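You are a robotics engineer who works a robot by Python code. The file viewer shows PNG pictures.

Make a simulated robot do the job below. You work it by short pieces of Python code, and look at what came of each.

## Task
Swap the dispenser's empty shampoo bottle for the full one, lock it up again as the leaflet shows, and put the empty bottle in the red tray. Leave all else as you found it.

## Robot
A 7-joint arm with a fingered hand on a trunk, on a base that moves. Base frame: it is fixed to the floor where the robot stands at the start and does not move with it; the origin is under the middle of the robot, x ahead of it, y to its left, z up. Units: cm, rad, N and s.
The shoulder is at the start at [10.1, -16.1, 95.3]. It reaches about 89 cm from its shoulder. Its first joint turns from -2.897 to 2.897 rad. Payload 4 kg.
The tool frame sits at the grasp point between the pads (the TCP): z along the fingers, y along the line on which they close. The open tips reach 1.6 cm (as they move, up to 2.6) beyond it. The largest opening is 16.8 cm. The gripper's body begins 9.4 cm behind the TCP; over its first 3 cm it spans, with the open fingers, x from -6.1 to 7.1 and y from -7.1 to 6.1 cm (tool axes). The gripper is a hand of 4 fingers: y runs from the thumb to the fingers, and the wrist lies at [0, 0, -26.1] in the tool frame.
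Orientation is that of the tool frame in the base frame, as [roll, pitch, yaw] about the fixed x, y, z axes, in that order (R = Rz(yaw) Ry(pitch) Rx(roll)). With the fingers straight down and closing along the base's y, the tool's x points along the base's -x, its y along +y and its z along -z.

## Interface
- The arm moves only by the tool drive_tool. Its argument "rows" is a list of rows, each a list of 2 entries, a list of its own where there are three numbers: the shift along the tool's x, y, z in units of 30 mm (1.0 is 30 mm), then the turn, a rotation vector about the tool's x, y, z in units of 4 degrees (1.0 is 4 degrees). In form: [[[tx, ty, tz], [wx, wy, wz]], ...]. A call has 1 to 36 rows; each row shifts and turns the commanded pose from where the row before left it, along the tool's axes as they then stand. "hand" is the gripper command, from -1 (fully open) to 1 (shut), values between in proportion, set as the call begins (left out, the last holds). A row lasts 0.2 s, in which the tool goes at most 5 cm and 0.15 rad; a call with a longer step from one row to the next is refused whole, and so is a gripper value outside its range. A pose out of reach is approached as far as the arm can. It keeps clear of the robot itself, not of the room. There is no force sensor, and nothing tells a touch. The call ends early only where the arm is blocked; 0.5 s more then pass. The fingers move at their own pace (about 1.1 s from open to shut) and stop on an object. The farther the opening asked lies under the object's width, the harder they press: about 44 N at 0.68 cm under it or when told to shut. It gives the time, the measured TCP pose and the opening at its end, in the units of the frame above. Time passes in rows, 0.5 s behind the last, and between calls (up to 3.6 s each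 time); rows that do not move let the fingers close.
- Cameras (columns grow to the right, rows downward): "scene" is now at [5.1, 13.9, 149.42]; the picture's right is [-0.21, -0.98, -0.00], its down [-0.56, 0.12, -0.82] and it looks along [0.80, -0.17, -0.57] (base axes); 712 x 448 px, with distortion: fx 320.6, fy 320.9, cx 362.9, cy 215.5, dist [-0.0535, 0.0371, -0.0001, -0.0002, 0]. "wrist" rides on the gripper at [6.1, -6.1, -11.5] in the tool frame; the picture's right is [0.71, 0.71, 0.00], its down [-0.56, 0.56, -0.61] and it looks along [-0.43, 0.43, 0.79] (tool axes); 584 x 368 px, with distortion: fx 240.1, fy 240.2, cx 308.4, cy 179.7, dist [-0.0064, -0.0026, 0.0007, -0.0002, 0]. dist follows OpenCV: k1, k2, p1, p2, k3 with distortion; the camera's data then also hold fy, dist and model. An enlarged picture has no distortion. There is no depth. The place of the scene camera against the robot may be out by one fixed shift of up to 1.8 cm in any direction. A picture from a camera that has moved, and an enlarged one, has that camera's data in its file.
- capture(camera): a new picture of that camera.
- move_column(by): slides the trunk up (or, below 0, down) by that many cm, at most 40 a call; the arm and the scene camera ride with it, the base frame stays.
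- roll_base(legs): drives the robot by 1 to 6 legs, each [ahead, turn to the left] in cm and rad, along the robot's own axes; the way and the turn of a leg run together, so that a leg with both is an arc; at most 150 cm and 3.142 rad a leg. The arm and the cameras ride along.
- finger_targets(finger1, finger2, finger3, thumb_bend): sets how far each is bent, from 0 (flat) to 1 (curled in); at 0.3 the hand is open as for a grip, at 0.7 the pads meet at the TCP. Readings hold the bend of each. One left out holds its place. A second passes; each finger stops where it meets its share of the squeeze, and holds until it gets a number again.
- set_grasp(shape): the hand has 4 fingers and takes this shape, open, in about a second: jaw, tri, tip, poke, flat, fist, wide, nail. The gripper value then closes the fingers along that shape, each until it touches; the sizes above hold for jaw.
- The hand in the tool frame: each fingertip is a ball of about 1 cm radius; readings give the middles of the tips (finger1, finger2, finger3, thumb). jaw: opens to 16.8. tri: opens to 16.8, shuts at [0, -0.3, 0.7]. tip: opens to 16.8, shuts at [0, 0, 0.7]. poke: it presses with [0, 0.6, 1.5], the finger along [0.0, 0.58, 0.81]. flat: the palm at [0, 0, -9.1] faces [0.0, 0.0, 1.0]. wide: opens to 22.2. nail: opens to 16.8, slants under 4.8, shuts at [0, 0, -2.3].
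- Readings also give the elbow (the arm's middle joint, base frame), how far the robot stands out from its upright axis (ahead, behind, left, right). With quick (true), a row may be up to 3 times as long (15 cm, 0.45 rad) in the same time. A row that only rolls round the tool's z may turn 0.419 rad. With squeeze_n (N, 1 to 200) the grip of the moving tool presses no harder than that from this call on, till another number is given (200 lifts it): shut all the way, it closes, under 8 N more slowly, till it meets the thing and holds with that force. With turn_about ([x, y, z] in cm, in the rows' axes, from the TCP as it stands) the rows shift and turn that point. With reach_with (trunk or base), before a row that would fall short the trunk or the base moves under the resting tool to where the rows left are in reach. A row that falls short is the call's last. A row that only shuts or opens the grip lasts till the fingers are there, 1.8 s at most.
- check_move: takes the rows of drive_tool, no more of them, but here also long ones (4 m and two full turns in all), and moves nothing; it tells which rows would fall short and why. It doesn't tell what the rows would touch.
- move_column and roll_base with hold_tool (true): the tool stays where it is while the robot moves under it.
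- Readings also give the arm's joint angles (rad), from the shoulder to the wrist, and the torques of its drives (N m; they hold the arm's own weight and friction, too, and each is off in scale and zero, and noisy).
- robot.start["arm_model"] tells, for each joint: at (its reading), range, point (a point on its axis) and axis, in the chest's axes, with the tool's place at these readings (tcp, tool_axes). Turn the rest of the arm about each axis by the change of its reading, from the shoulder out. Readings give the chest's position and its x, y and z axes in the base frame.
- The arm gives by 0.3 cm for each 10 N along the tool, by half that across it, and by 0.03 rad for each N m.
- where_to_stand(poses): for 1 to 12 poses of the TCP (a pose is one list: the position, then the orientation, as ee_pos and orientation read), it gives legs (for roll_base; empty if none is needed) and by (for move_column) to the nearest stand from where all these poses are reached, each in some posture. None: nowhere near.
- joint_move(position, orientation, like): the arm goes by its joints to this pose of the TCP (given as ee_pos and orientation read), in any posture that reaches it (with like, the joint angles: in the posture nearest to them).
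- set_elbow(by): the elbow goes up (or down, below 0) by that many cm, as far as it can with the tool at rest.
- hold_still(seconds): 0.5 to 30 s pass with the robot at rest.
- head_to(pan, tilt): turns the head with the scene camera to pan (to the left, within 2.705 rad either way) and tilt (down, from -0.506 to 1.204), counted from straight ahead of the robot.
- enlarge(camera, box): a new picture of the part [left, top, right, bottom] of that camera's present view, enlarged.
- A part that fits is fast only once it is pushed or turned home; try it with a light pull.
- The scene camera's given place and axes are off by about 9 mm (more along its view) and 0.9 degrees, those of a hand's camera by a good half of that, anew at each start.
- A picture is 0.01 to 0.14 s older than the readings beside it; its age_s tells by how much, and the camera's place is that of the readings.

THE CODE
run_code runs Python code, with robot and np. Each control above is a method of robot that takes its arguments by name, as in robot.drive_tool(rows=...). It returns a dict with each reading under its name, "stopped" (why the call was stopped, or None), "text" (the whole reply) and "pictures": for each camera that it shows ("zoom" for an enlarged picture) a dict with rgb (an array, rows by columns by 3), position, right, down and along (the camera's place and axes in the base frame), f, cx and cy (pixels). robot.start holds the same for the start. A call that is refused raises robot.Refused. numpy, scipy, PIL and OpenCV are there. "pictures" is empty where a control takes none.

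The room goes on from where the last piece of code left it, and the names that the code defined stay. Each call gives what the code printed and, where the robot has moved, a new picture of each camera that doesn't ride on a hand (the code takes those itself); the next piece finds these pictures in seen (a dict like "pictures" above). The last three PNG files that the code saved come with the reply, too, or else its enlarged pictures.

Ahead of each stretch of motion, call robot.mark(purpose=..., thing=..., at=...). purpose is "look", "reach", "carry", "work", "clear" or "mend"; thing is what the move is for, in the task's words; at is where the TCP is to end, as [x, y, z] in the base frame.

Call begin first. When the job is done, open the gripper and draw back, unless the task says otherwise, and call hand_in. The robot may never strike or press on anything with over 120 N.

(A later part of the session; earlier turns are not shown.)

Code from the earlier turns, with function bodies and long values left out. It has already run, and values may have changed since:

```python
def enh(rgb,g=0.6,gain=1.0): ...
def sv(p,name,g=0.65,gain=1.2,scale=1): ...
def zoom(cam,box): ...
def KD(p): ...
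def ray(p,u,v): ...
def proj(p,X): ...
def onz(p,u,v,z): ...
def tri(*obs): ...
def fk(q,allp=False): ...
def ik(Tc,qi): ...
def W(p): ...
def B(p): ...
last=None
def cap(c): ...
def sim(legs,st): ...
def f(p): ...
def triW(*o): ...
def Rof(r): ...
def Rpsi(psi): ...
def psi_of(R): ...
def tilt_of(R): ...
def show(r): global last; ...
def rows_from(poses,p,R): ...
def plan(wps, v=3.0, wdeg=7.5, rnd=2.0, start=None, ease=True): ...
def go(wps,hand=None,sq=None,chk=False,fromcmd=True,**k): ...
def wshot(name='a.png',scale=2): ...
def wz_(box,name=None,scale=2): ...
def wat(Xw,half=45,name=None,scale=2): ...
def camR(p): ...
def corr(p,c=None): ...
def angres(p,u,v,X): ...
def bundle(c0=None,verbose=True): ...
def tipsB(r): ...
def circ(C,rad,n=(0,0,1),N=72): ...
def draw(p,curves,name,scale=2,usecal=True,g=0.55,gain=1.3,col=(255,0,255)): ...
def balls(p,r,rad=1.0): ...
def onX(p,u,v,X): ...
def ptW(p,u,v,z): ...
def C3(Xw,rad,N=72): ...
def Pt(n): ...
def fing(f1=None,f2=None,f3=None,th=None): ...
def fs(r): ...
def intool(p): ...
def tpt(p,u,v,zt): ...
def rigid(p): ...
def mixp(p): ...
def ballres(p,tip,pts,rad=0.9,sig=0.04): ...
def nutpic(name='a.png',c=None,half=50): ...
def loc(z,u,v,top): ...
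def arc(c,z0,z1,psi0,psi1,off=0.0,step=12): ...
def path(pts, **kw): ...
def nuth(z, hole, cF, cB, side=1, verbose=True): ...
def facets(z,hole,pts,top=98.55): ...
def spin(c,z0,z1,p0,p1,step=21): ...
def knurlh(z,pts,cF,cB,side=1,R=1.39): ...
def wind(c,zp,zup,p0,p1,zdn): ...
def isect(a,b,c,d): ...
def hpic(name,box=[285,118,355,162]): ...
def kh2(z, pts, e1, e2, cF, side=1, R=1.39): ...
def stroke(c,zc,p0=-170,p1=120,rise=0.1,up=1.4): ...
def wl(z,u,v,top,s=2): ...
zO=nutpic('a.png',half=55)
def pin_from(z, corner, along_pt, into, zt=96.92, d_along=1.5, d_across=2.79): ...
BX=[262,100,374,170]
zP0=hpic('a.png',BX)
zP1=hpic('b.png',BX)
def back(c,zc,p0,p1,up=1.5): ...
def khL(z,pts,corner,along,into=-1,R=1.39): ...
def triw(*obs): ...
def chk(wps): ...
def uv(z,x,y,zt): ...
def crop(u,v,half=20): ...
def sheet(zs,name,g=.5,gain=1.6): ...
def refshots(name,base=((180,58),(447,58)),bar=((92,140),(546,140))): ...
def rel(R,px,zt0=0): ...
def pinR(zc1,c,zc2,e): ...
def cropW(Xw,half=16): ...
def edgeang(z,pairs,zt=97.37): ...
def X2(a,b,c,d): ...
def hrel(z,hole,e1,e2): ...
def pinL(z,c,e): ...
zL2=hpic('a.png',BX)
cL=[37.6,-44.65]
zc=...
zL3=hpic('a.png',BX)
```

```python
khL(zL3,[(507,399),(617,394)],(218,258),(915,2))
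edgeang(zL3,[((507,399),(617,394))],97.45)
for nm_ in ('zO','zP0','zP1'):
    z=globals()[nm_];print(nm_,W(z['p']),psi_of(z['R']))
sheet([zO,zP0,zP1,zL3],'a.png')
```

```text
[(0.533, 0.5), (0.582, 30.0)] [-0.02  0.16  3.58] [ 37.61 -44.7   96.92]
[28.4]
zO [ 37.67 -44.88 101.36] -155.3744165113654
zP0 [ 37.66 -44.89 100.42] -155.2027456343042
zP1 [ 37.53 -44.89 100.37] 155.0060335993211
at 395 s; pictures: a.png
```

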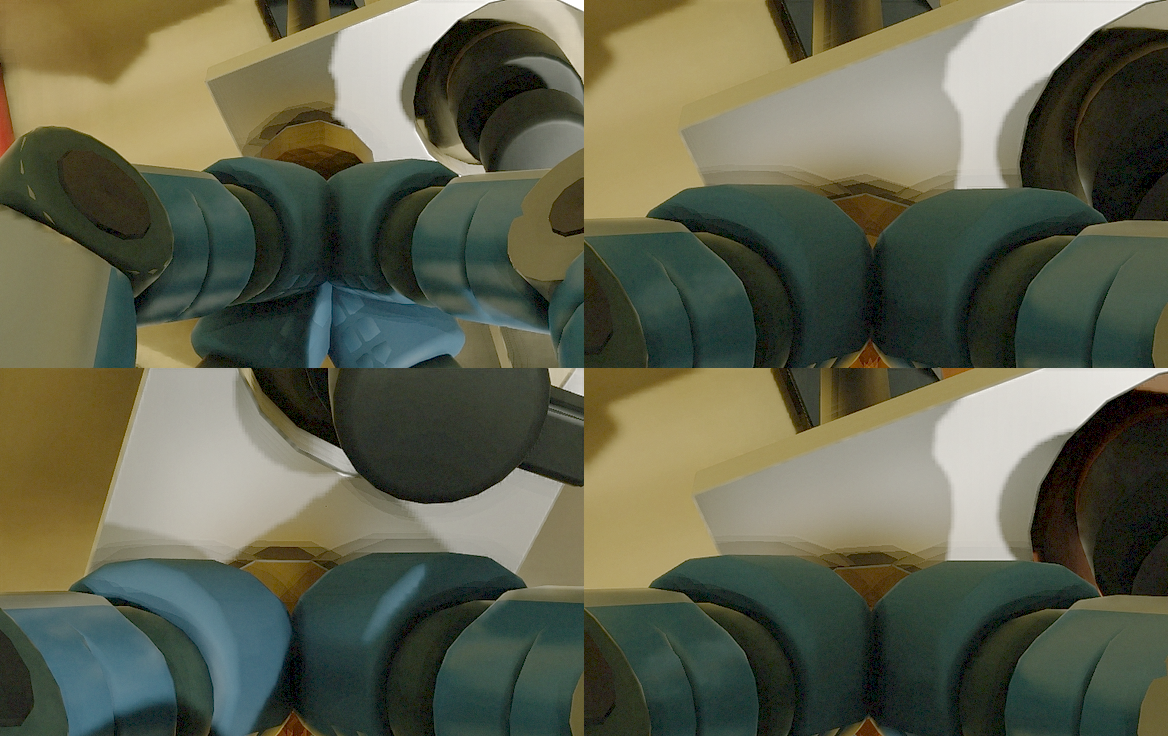

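```python
cL=[37.56,-44.65]
r=back(cL,zc,155,-155,up=1.7)
r=path(spin(cL,zc,zc-0.08,155,-155,step=20));zc-=0.08
zL4=hpic('a.png',BX);sv(zP0,'b.png',g=.5,gain=1.5,scale=2)
```

```text
t 399.5 stop None W [ 37.64 -44.76 100.33] psi 155.06 tilt [ 0.09 -0.17] w 0.13 q [0.37, -0.58, 0.54, 1.33, 0.01, 1.28, -2.53] chz 110.56
   [0.7, 0.68, 0.68, 0.69] [[1.19, -0.03, 0.65], [0.01, 1.39, 0.65], [-1.31, 0.02, 0.66], [-0.04, -1.18, 0.7]] tq [-1.18, -0.22, -7.4, -2.72, -0.07, -0.25, 0.01]
t 403.6 stop None W [ 37.52 -44.68 100.35] psi -154.63 tilt [0.13 0.06] w 0.23 q [-0.24, 0.26, 0.47, 1.43, 0.0, 1.24, 2.66] chz 110.56
   [0.69, 0.68, 0.69, 0.69] [[1.22, 0.04, 0.81], [-0.01, 1.54, 0.75], [-1.0, -0.03, 0.74], [0.04, -1.27, 0.65]] tq [0.26, 0.35, -5.8, -2.35, 0.02, -0.74, 0.13]
at 404 s; pictures: scene, a.png, b.png
```

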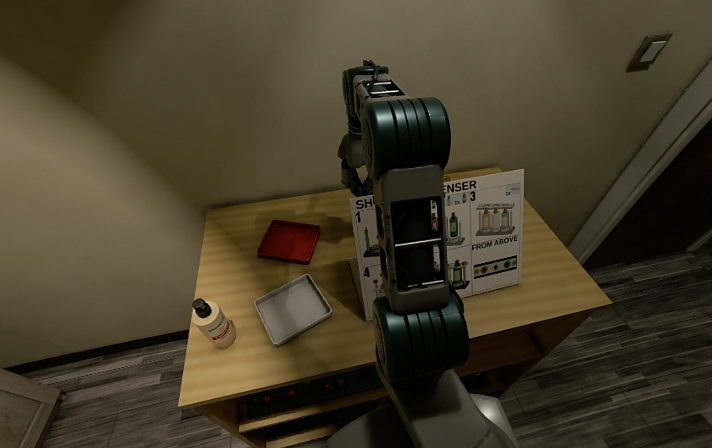

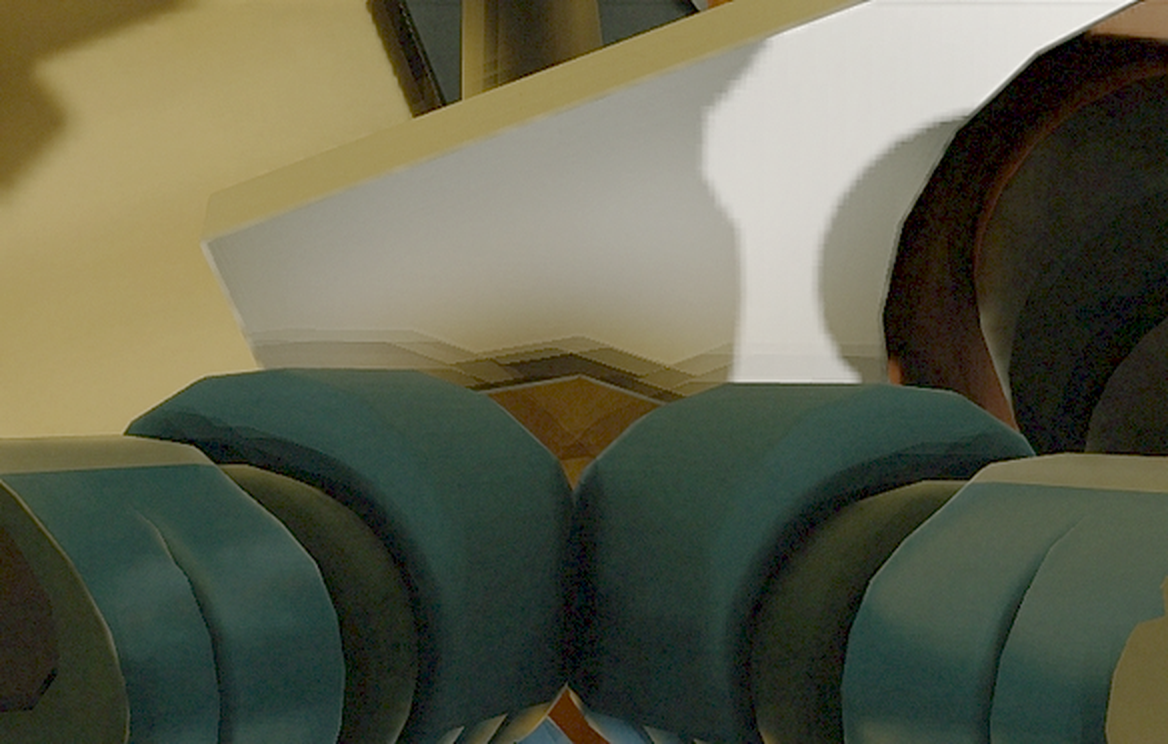

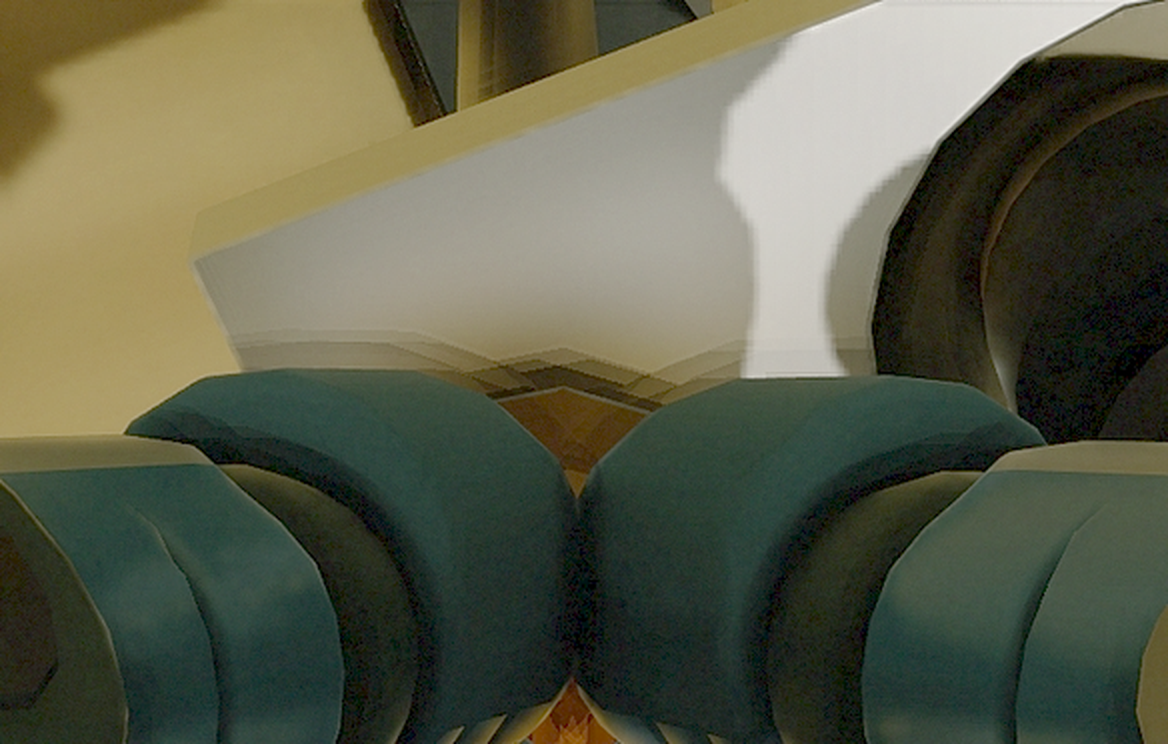

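```python
khL(zL4,[(580,375)],(202,244),(868,2));edgeang(zL4,[((485,392),(580,375)),((580,375),(663,403))],97.4)
khL(zP0,[(562,386)],(191,263),(880,2));edgeang(zP0,[((497,400),(562,386)),((562,386),(648,411))],97.4)
```

```text
[(0.501, 6.8)] [ 0.02 -0.01  3.43] [ 37.55 -44.69  96.92]
[6.9, 5.3]
[(0.479, 8.5)] [-0.11  0.04  3.5 ] [ 37.58 -44.8   96.92]
[8.6, 7.3]
at 404 s; pictures: none, as the robot has not moved
```

```python
cL=[37.56,-44.65]
r=path([[*cL,101.2,-155],[*cL,101.7,-155]]+spin(cL,101.7,101.7,-155,-5,step=22)+[[*cL,100.9,-5],[*cL,100.2,-5],[*cL,99.8,-5]])
zc=99.8
zL5=hpic('a.png',BX)
r=path(spin(cL,zc,zc,-5,-50,step=12))
zL6=hpic('b.png',BX)
```

```text
t 406.7 stop None W [ 37.54 -44.76 100.46] psi -4.86 tilt [ 0.32 -0.03] w 0.21 q [0.07, -0.17, 0.46, 1.45, 0.0, 1.23, 0.16] chz 110.58
   [0.69, 0.68, 0.69, 0.69] [[1.24, 0.0, 0.71], [0.0, 1.42, 0.67], [-1.22, 0.04, 0.76], [-0.01, -1.15, 0.74]] tq [-0.49, -0.16, -4.16, -0.96, -0.06, -0.89, -0.01]
t 408.3 stop None W [ 37.64 -45.17 100.38] psi -50.07 tilt [ 0.18 -0.04] w 0.2 q [-0.03, -0.03, 0.45, 1.46, 0.0, 1.23, 0.91] chz 110.56
   [0.69, 0.68, 0.7, 0.69] [[1.24, 0.0, 0.71], [-0.06, 1.57, 0.73], [-0.84, 0.03, 0.72], [-0.01, -1.15, 0.74]] tq [-4.68, -1.23, -3.85, -1.47, -0.5, -0.67, 0.17]
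at 408 s; pictures: scene, a.png, b.png
```

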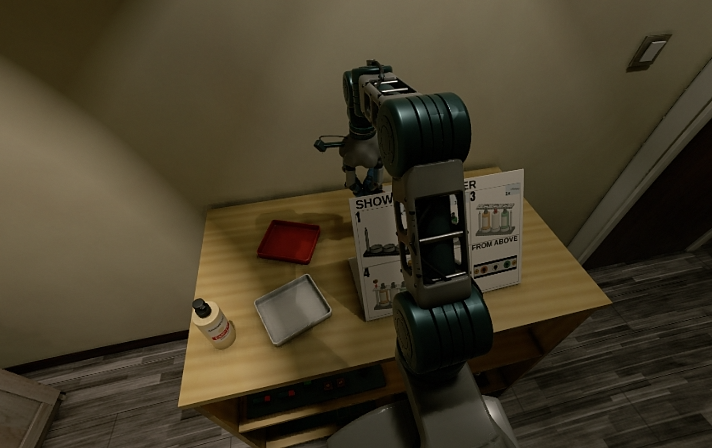

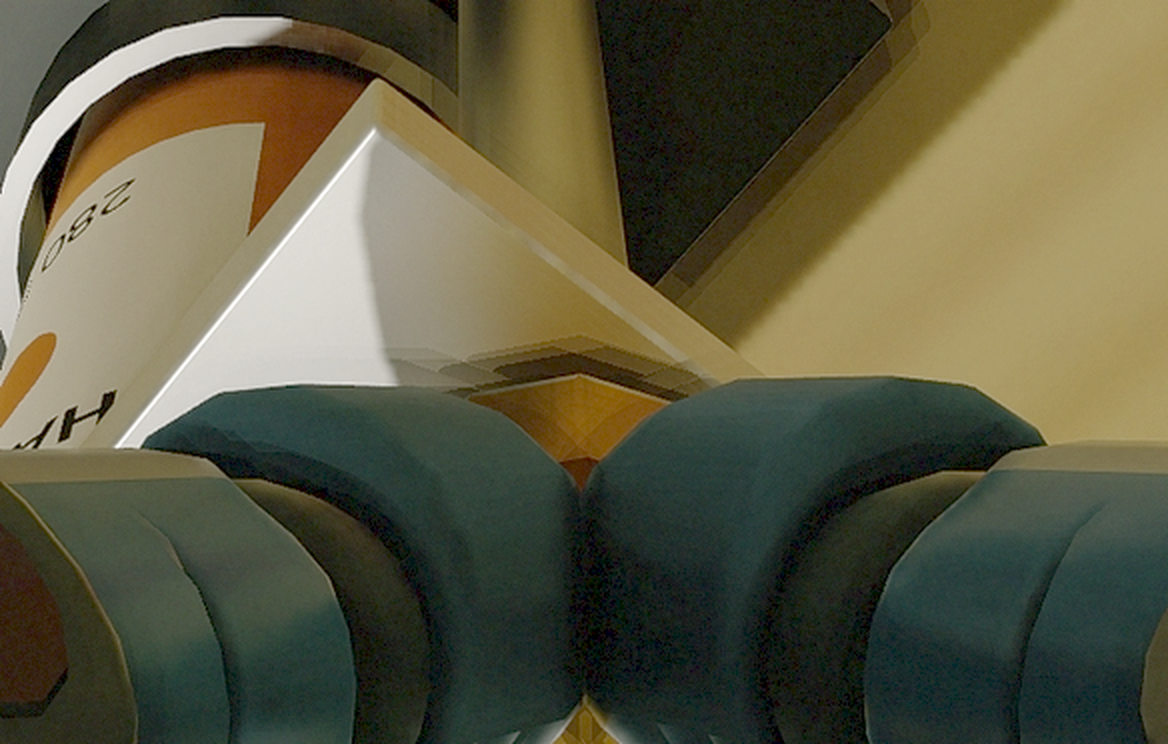

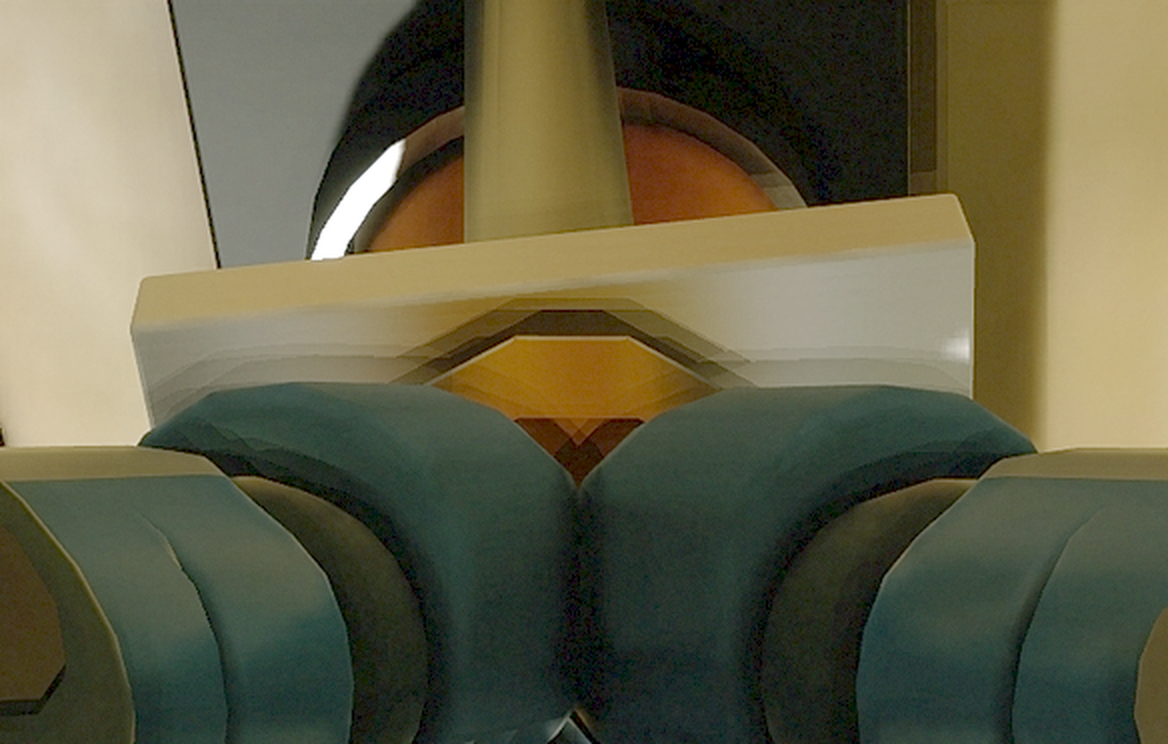

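```python
edgeang(zL5,[((470,395),(580,374)),((580,374),(672,401))],97.4)
edgeang(zL6,[((516,336),(629,337)),((425,384),(516,336)),((629,337),(718,388))],97.4)
khL(zL5,[(580,374)],(376,129),(120,443),into=1)
kh2(zL6,[(516,336),(629,337)],(132,331),(975,245),None,side=-1)
```

```text
[7.2, 7.3]
[9.5, 10.2, 8.5]
[(0.387, 5.8)] [-0.06  0.05  3.54] [ 37.61 -44.83  96.92]
[(0.39, 10.2), (0.394, 9.3)] [ 0.22 -0.17  3.46] [ 37.71 -44.89  96.92]
at 408 s; pictures: none, as the robot has not moved
```

```python
cL=[37.56,-44.62]
r=path([[*cL,100.6,-50],[*cL,101.3,-50],[*cL,101.4,-50],[*cL,100.9,-50],[*cL,100.2,-50],[*cL,99.75,-50]])
zc=99.75
zL7=hpic('a.png',BX)
r=path(spin(cL,zc,zc,-50,-70,step=10))
zL8=hpic('b.png',BX)
```

```text
t 409.8 stop None W [ 37.69 -44.78 100.41] psi -50.24 tilt [0.27 0.03] w 0.23 q [0.0, -0.08, 0.46, 1.46, 0.0, 1.23, 0.93] chz 110.55
   [0.69, 0.68, 0.7, 0.69] [[1.24, 0.0, 0.71], [-0.06, 1.57, 0.73], [-0.84, 0.03, 0.72], [-0.01, -1.15, 0.74]] tq [0.31, 0.22, -3.47, -0.19, -0.08, -0.03, 0.06]
t 410.8 stop None W [ 37.57 -44.99 100.25] psi -69.78 tilt [ 0.33 -0.22] w 0.15 q [-0.04, -0.02, 0.45, 1.46, 0.01, 1.23, 1.25] chz 110.51
   [0.69, 0.68, 0.7, 0.69] [[1.13, -0.01, 0.7], [-0.06, 1.57, 0.73], [-0.75, -0.1, 0.7], [-0.01, -1.15, 0.74]] tq [-3.32, -1.2, -4.16, -0.81, -0.42, -0.59, 0.08]
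at 411 s; pictures: scene, a.png, b.png
```

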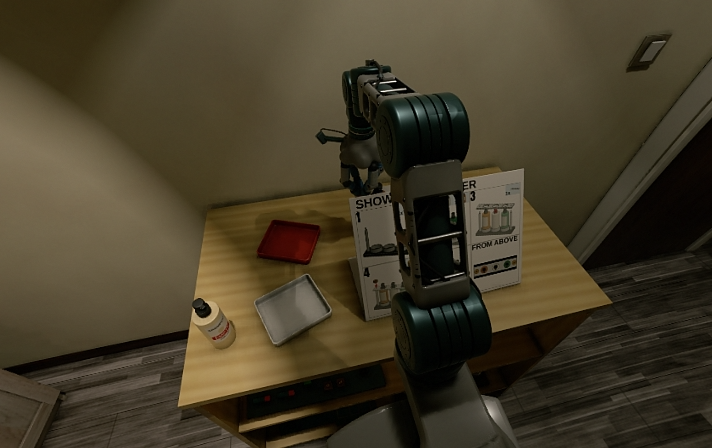

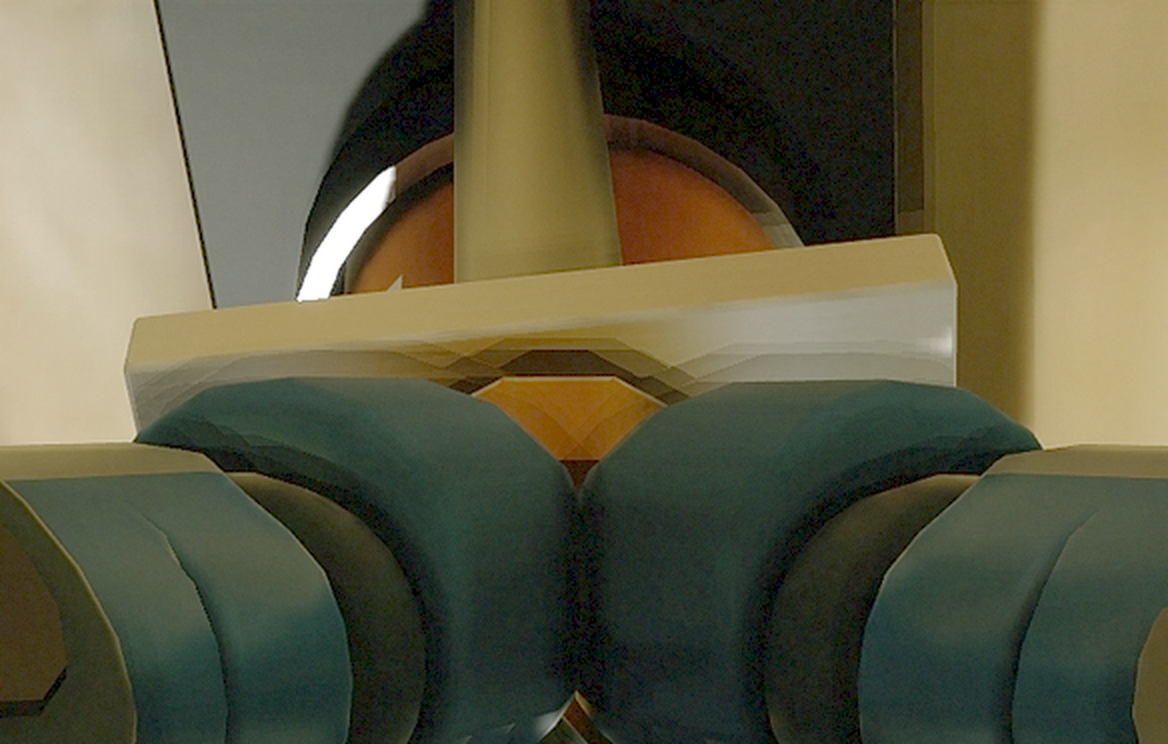

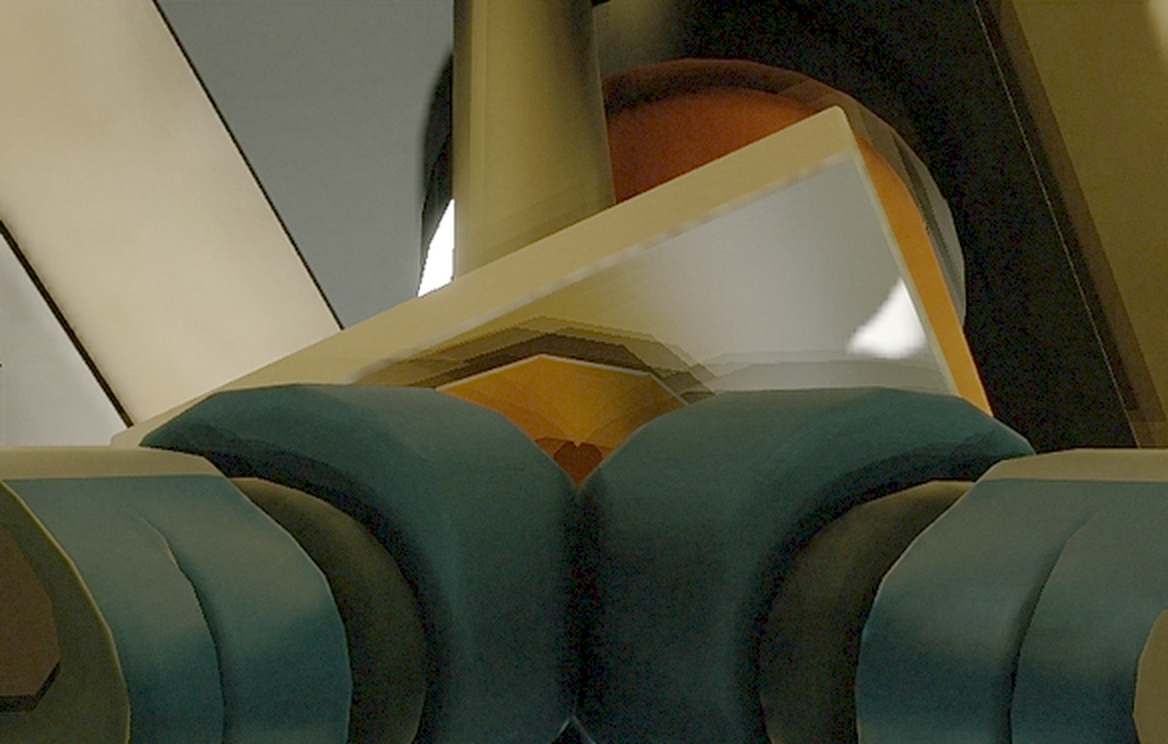

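```python
edgeang(zL7,[((503,376),(614,378))],97.4)
edgeang(zL8,[((440,389),(541,354)),((541,354),(651,372))],97.4)
kh2(zL7,[(503,376),(614,378)],(125,371),(957,283),None,side=-1)
kh2(zL8,[(541,354),(651,372)],(853,153),(355,380),None,side=1)
```

```text
[8.7]
[11.2, 10.0]
[(0.401, 10.6), (0.434, 9.9)] [-0.04 -0.01  3.49] [ 37.67 -44.79  96.92]
[(0.403, 11.5), (0.427, 11.0)] [ 0.12 -0.14  3.33] [ 37.65 -44.83  96.92]
at 411 s; pictures: none, as the robot has not moved
```

```python
robot.mark(purpose='clear',thing='thumb nut',at=B([*cL,104]).tolist())
r=path([[*cL,100.6,-70],[*cL,101.6,-70],[*cL,102.6,-70]])
r=go([[cL[0],cL[1]+0.5,104.5,-75]],hand=0.1);fs(r)
zR2_=hpic('a.png',[250,85,384,169])
w_=wshot('b.png')
```

```text
t 411.9 stop None W [ 37.63 -44.69 102.12] psi -69.89 tilt [-0.08 -0.13] w 0.23 q [-0.04, -0.02, 0.44, 1.41, 0.01, 1.29, 1.25] chz 110.47
   [0.69, 0.68, 0.69, 0.69] [[1.21, -0.04, 0.72], [-0.06, 1.57, 0.73], [-1.0, 0.02, 0.75], [0.06, -1.31, 0.76]] tq [0.66, 0.2, -12.12, -6.05, -0.08, -0.02, 0.05]
t 412.6 stop None W [ 37.78 -44.28 103.98] psi -75.05 tilt [-0.03 -0.1 ] w 7.13 q [-0.06, -0.0, 0.43, 1.35, 0.01, 1.36, 1.34] chz 110.47
   [0.53, 0.53, 0.53, 0.53] [[4.49, 0.02, 0.69], [0.04, 4.55, 0.72], [-4.49, 0.03, 0.64], [0.09, -4.57, 0.75]] tq [-0.03, 0.22, -12.76, -5.83, -0.09, 0.13, 0.03]
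at 413 s; pictures: scene, a.png, b.png
```

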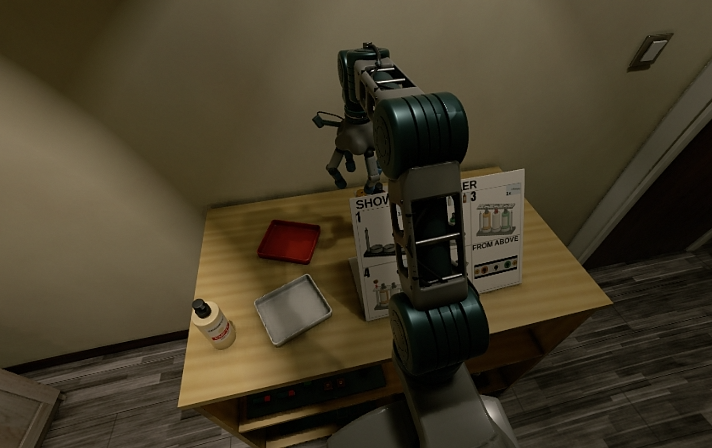

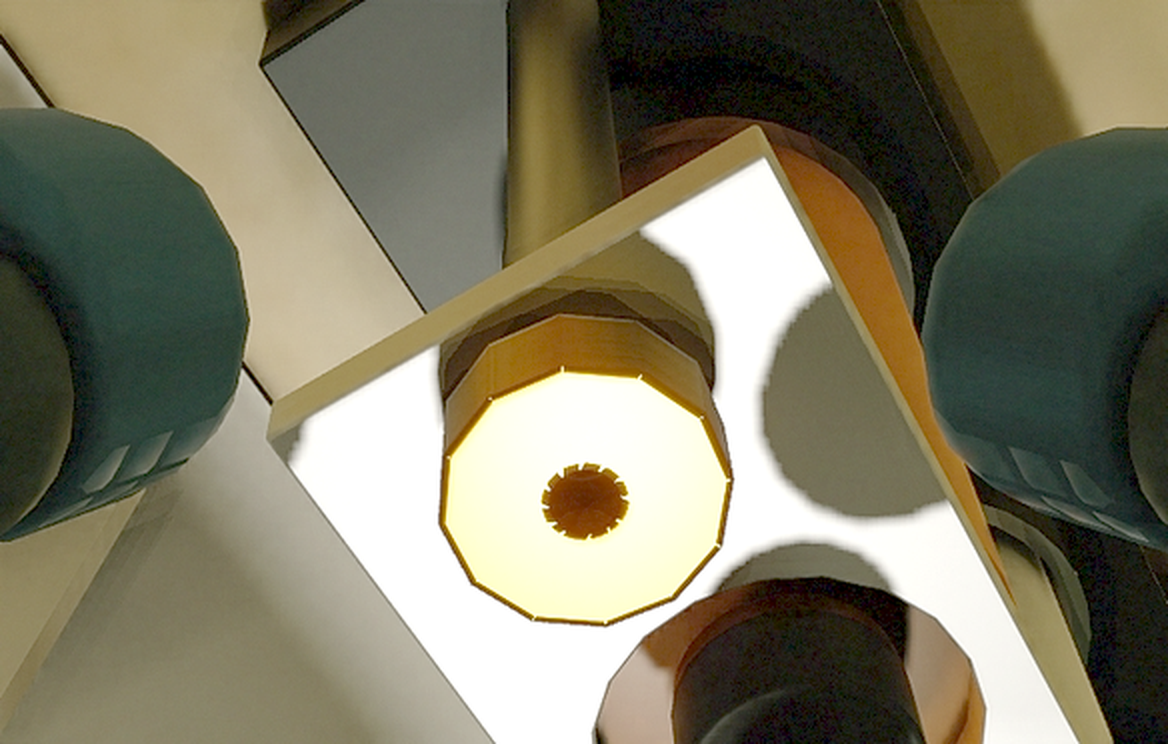

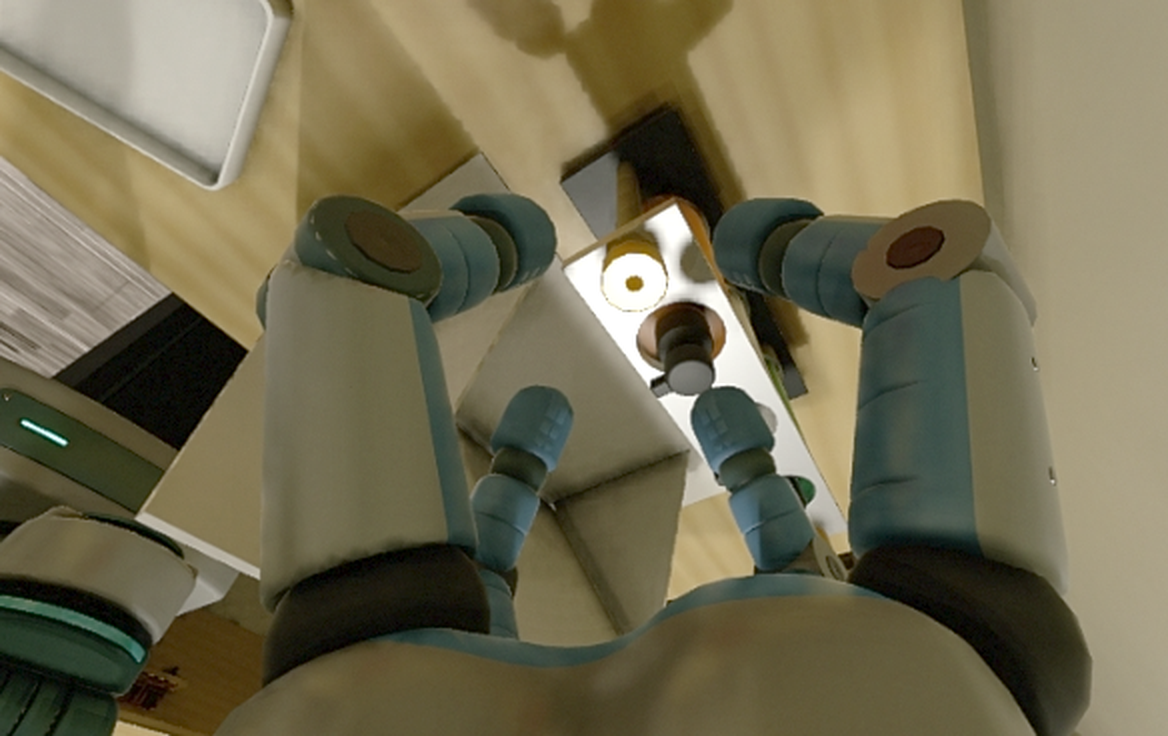

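```python
print(nuth(zR2_,(585,501),(267,438),(765,155),-1)[0]);edgeang(zR2_,[((533,622),(607,626)),((563,369),(641,376))],98.53)
PE2=np.array([13.5,-7.0])
robot.mark(purpose='reach',thing='empty shampoo bottle',at=B([*PE2,93.4]).tolist())
wp=[[33,-32,105,-82],[15,-9,105,-90],[*PE2,101.5,-90]]
go(wp,chk=True)
r=go(wp,v=3.3,rnd=4);fs(r)
wE=wshot('a.png')
```

```text
w 5.583 h 1.565 miss 0.019 pin tool [-0.22  0.5   7.07] W [ 37.7  -44.83  96.91]
1.5651633664930138
[11.5, 9.6]
18 every row is in reach
fingertips at the last pose, as now bent (base frame): [[80.7, 12.2, 100.4], [75.1, 9.1, 100.4], [72.0, 14.6, 100.4], [77.6, 17.8, 100.4]]
t 416.4 stop None W [ 13.48  -7.13 100.95] psi -90.00 tilt [0.   0.09] w 7.49 q [-0.77, -0.14, 0.21, 1.78, 0.0, 1.15, 2.45] chz 110.47
   [0.52, 0.52, 0.52, 0.52] [[4.72, -0.05, 0.75], [0.03, 4.67, 0.65], [-4.7, -0.04, 0.74], [0.0, -4.65, 0.72]] tq [0.67, 0.42, -10.15, -5.55, -0.1, -0.08, 0.02]
at 416 s; pictures: scene, a.png
```

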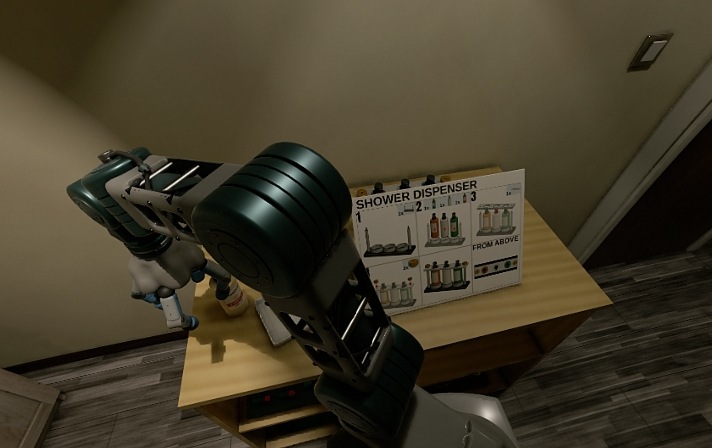

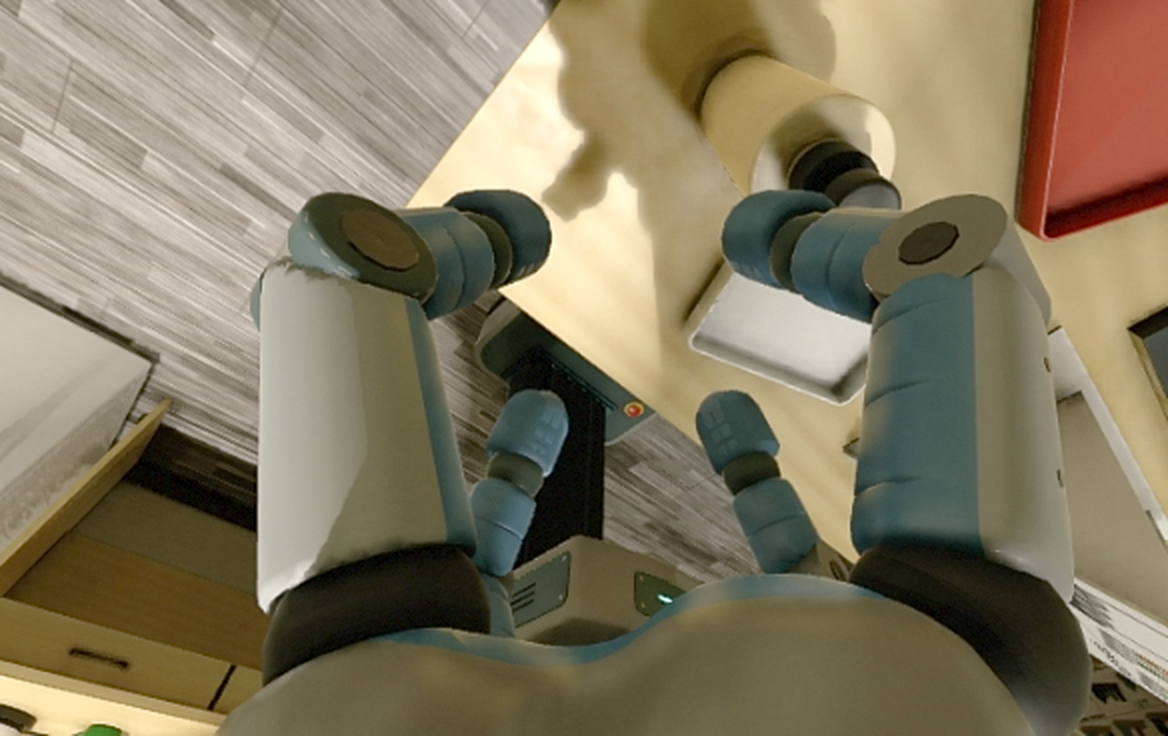

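```python
zs_=zoom('scene',[140,220,330,400]);sv(zs_,'a.png',scale=2)
zE_=wz_([320,0,480,130],'b.png')
print(last['text'])
```

```text
time: 416.4
ee_pos: [76.19, 13.43, 100.95]
orientation: [-3.14, 0.0, -0.27]
gripper_width: 7.49
shape: jaw
bend: [0.52, 0.52, 0.52, 0.52]
fingertips: [[4.72, -0.05, 0.75], [0.03, 4.67, 0.65], [-4.7, -0.04, 0.74], [0.0, -4.65, 0.72]]
joint angles: [-0.771, -0.136, 0.208, 1.782, 0.003, 1.152, 2.449]
joint torques: [0.67, 0.42, -10.15, -5.55, -0.1, -0.08, 0.02]
elbow: [53.82, -2.34, 135.34]
joints allow a turn about the tool's z of: [0.698, -5.585]
trunk travel left (down, up): [-58.9, 0.1]
robot x, y, heading: [25.87, -13.43, -0.296]
stands out: [49.2, 26.0, 49.2, 26.7]
chest position: [25.99, -13.41, 110.47]
chest axes: [[0.9574, -0.2886, 0.0], [0.2886, 0.9574, -0.0002], [0.0, 0.0002, 1.0]]
head pan, tilt: [-0.201, 0.801]
at 416 s; pictures: a.png, b.png
```

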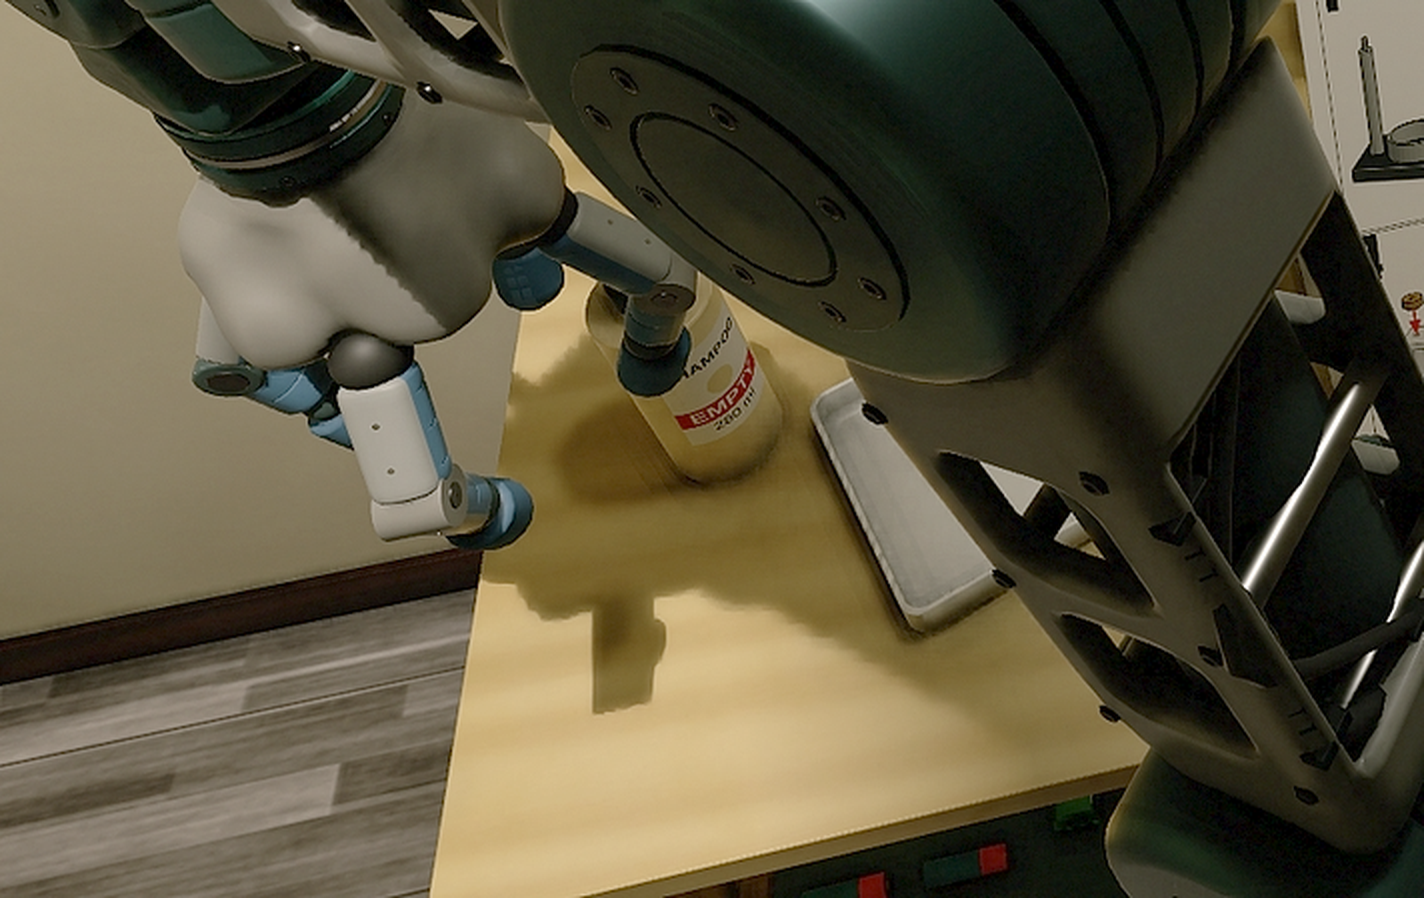

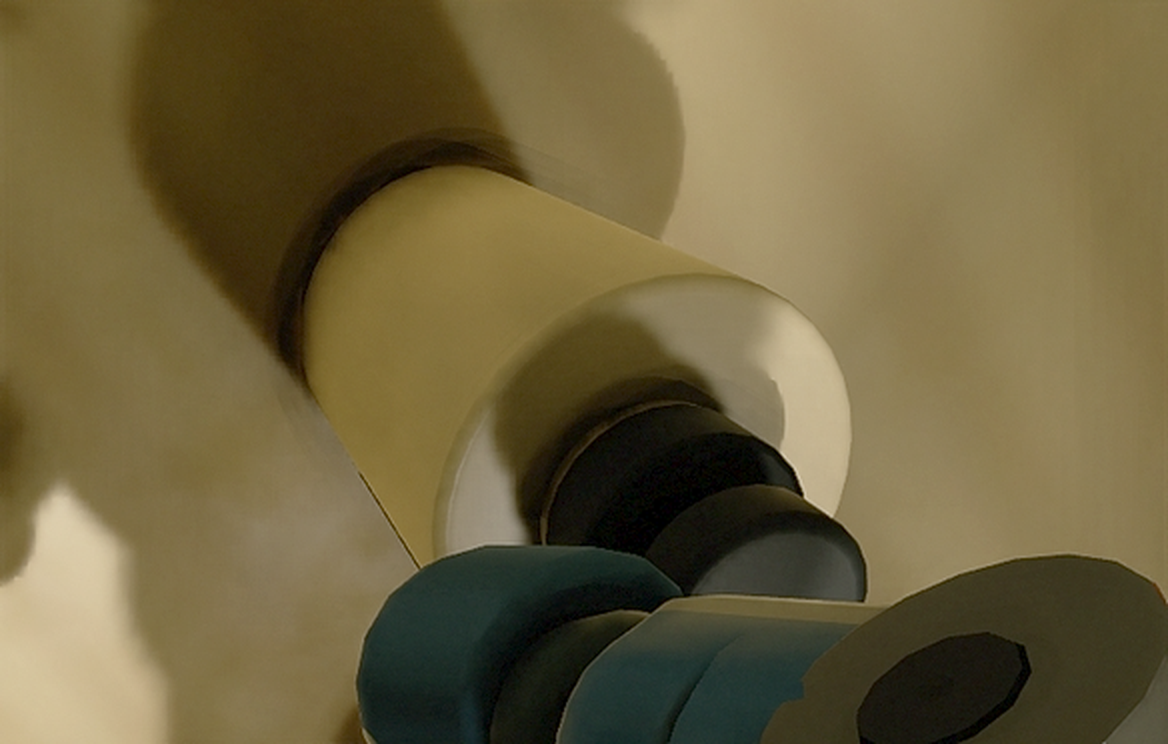

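```python
def fitc(P):
    P=np.array(P)[:,:2];A=np.c_[2*P,np.ones(len(P))];s=np.linalg.lstsq(A,(P**2).sum(1),rcond=None)[0];return s[:2],np.sqrt(s[2]+s[0]**2+s[1]**2)
basepx=[(304,340),(308,290),(330,240),(380,190),(440,166),(490,168)]
shpx=[(433,530),(445,465),(480,400),(540,335),(620,287),(700,272),(770,290),(825,335),(850,410),(843,480)]
print('base',fitc([wl(zE_,u,v,82.0) for u,v in basepx]))
for h in (93.5,94,94.5,95): print(h,fitc([wl(zE_,u,v,h) for u,v in shpx]))
print('pump',wl(zE_,778,595,98.2))
# red tray corner check
print(wl(wE,1045,238,84.45), wl(wE,690,345,84.4), wl(wE,842,403,84.4))
```

```text
base (array([20.98, -9.61]), np.float64(2.6669997673973453))
93.5 (array([ 21.1 , -10.05]), np.float64(2.791646492519778))
94 (array([21.06, -9.8 ]), np.float64(2.7195435303042497))
94.5 (array([21.02, -9.55]), np.float64(2.6474405680887982))
95 (array([20.98, -9.3 ]), np.float64(2.5753376058730515))
pump [21.28 -9.69 98.2 ]
[ 29.9  -28.02  84.45] [  8.67 -18.78  84.4 ] [ 13.7 -31.9  84.4]
at 416 s; pictures: none, as the robot has not moved
```

```python
PE3=np.array([21.0,-9.5])
robot.mark(purpose='reach',thing='empty shampoo bottle',at=B([*PE3,93.4]).tolist())
r=go([[16,-7.8,103,-90],[*PE3,103,-90],[*PE3,100.8,-90]],v=2.6);fs(r)
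wE=wshot('a.png')
zE2_=wz_([240,60,400,190],'b.png')
```

```text
t 418.0 stop None W [ 21.34  -9.75 100.41] psi -90.00 tilt [0.   0.09] w 7.49 q [-0.67, -0.09, 0.34, 1.62, 0.0, 1.18, 2.3] chz 110.47
   [0.52, 0.52, 0.52, 0.52] [[4.72, -0.05, 0.75], [0.03, 4.67, 0.65], [-4.7, -0.04, 0.74], [0.0, -4.65, 0.72]] tq [-0.88, 0.11, -11.55, -5.58, 0.07, -0.12, 0.07]
at 418 s; pictures: scene, a.png, b.png
```

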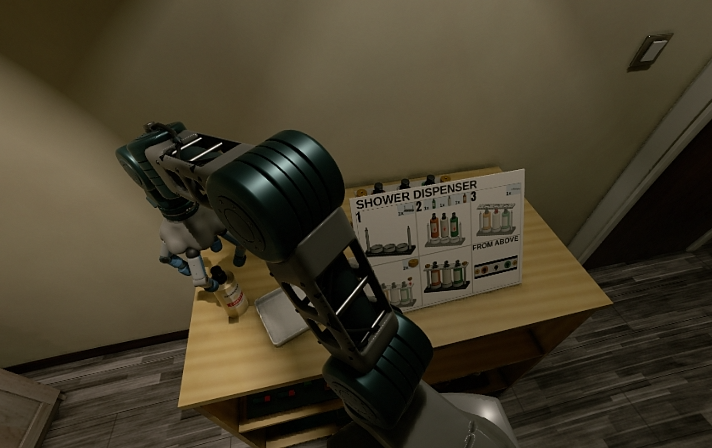

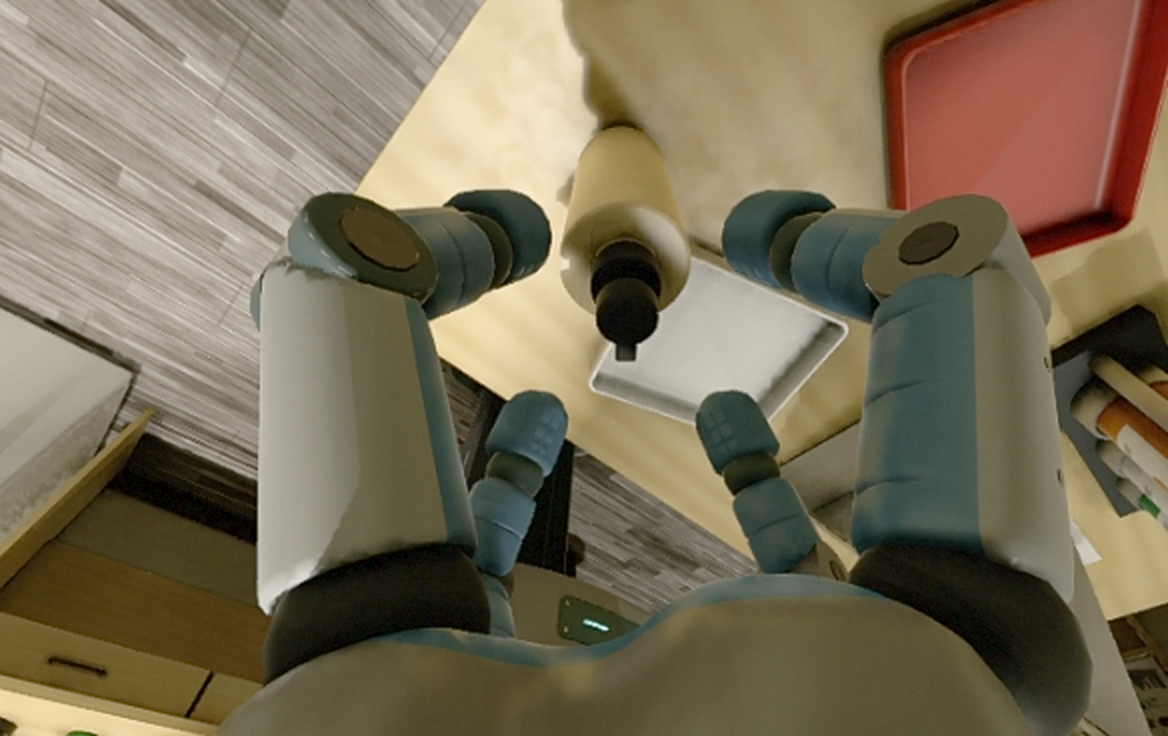

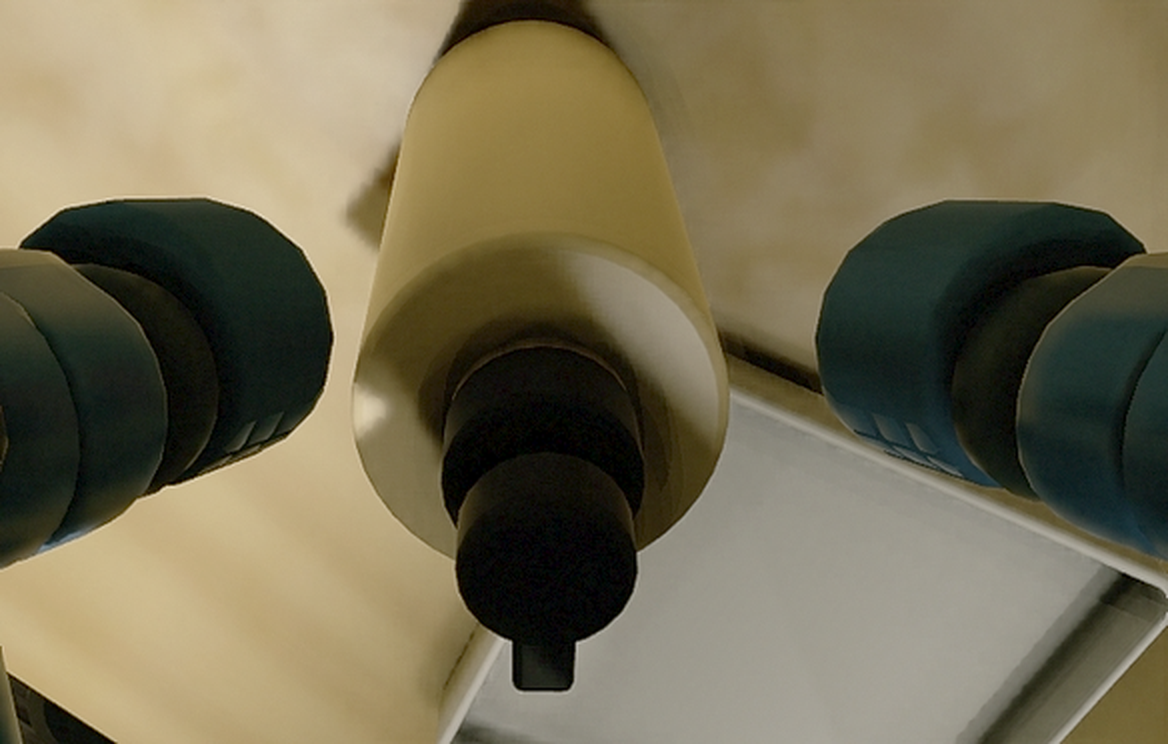

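```python
shpx=[(352,400),(375,320),(440,258),(540,231),(640,258),(705,320),(729,405),(700,495),(380,492)]
cb,rb=fitc([wl(zE2_,u,v,94.4) for u,v in shpx]);d_=cb-W(zE2_['p'])[:2];print(cb,rb,d_)
PE4=PE3+d_*0.85
zg=93.4+0.4
r=go([[*PE4,99,-90],[*PE4,zg,-90]],v=2.2);fs(r)
r=path([[*PE4,zg,-90]],hand=1,squeeze_n=15)
wE=wshot('a.png')
```

```text
[21.23 -9.57] 2.696401634447754 [-0.12  0.18]
t 419.5 stop None W [21.19 -9.5  93.3 ] psi -90.00 tilt [0.   0.09] w 7.49 q [-0.68, -0.09, 0.44, 1.73, 0.0, 0.97, 2.31] chz 110.47
   [0.52, 0.52, 0.52, 0.52] [[4.72, -0.05, 0.75], [0.03, 4.67, 0.65], [-4.7, -0.04, 0.74], [0.0, -4.65, 0.72]] tq [0.37, 0.27, -12.31, -5.12, -0.02, -0.08, 0.02]
t 421.1 stop None W [21.18 -9.53 93.31] psi -90.00 tilt [0.   0.09] w 4.99 q [-0.68, -0.09, 0.44, 1.73, 0.0, 0.97, 2.31] chz 110.47
   [0.59, 0.58, 0.58, 0.58] [[3.21, 0.01, 0.56], [0.05, 3.39, 0.55], [-3.45, 0.0, 0.47], [-0.03, -3.18, 0.58]] tq [-0.02, 0.34, -12.17, -5.54, -0.06, -0.03, 0.01]
at 421 s; pictures: scene, a.png
```

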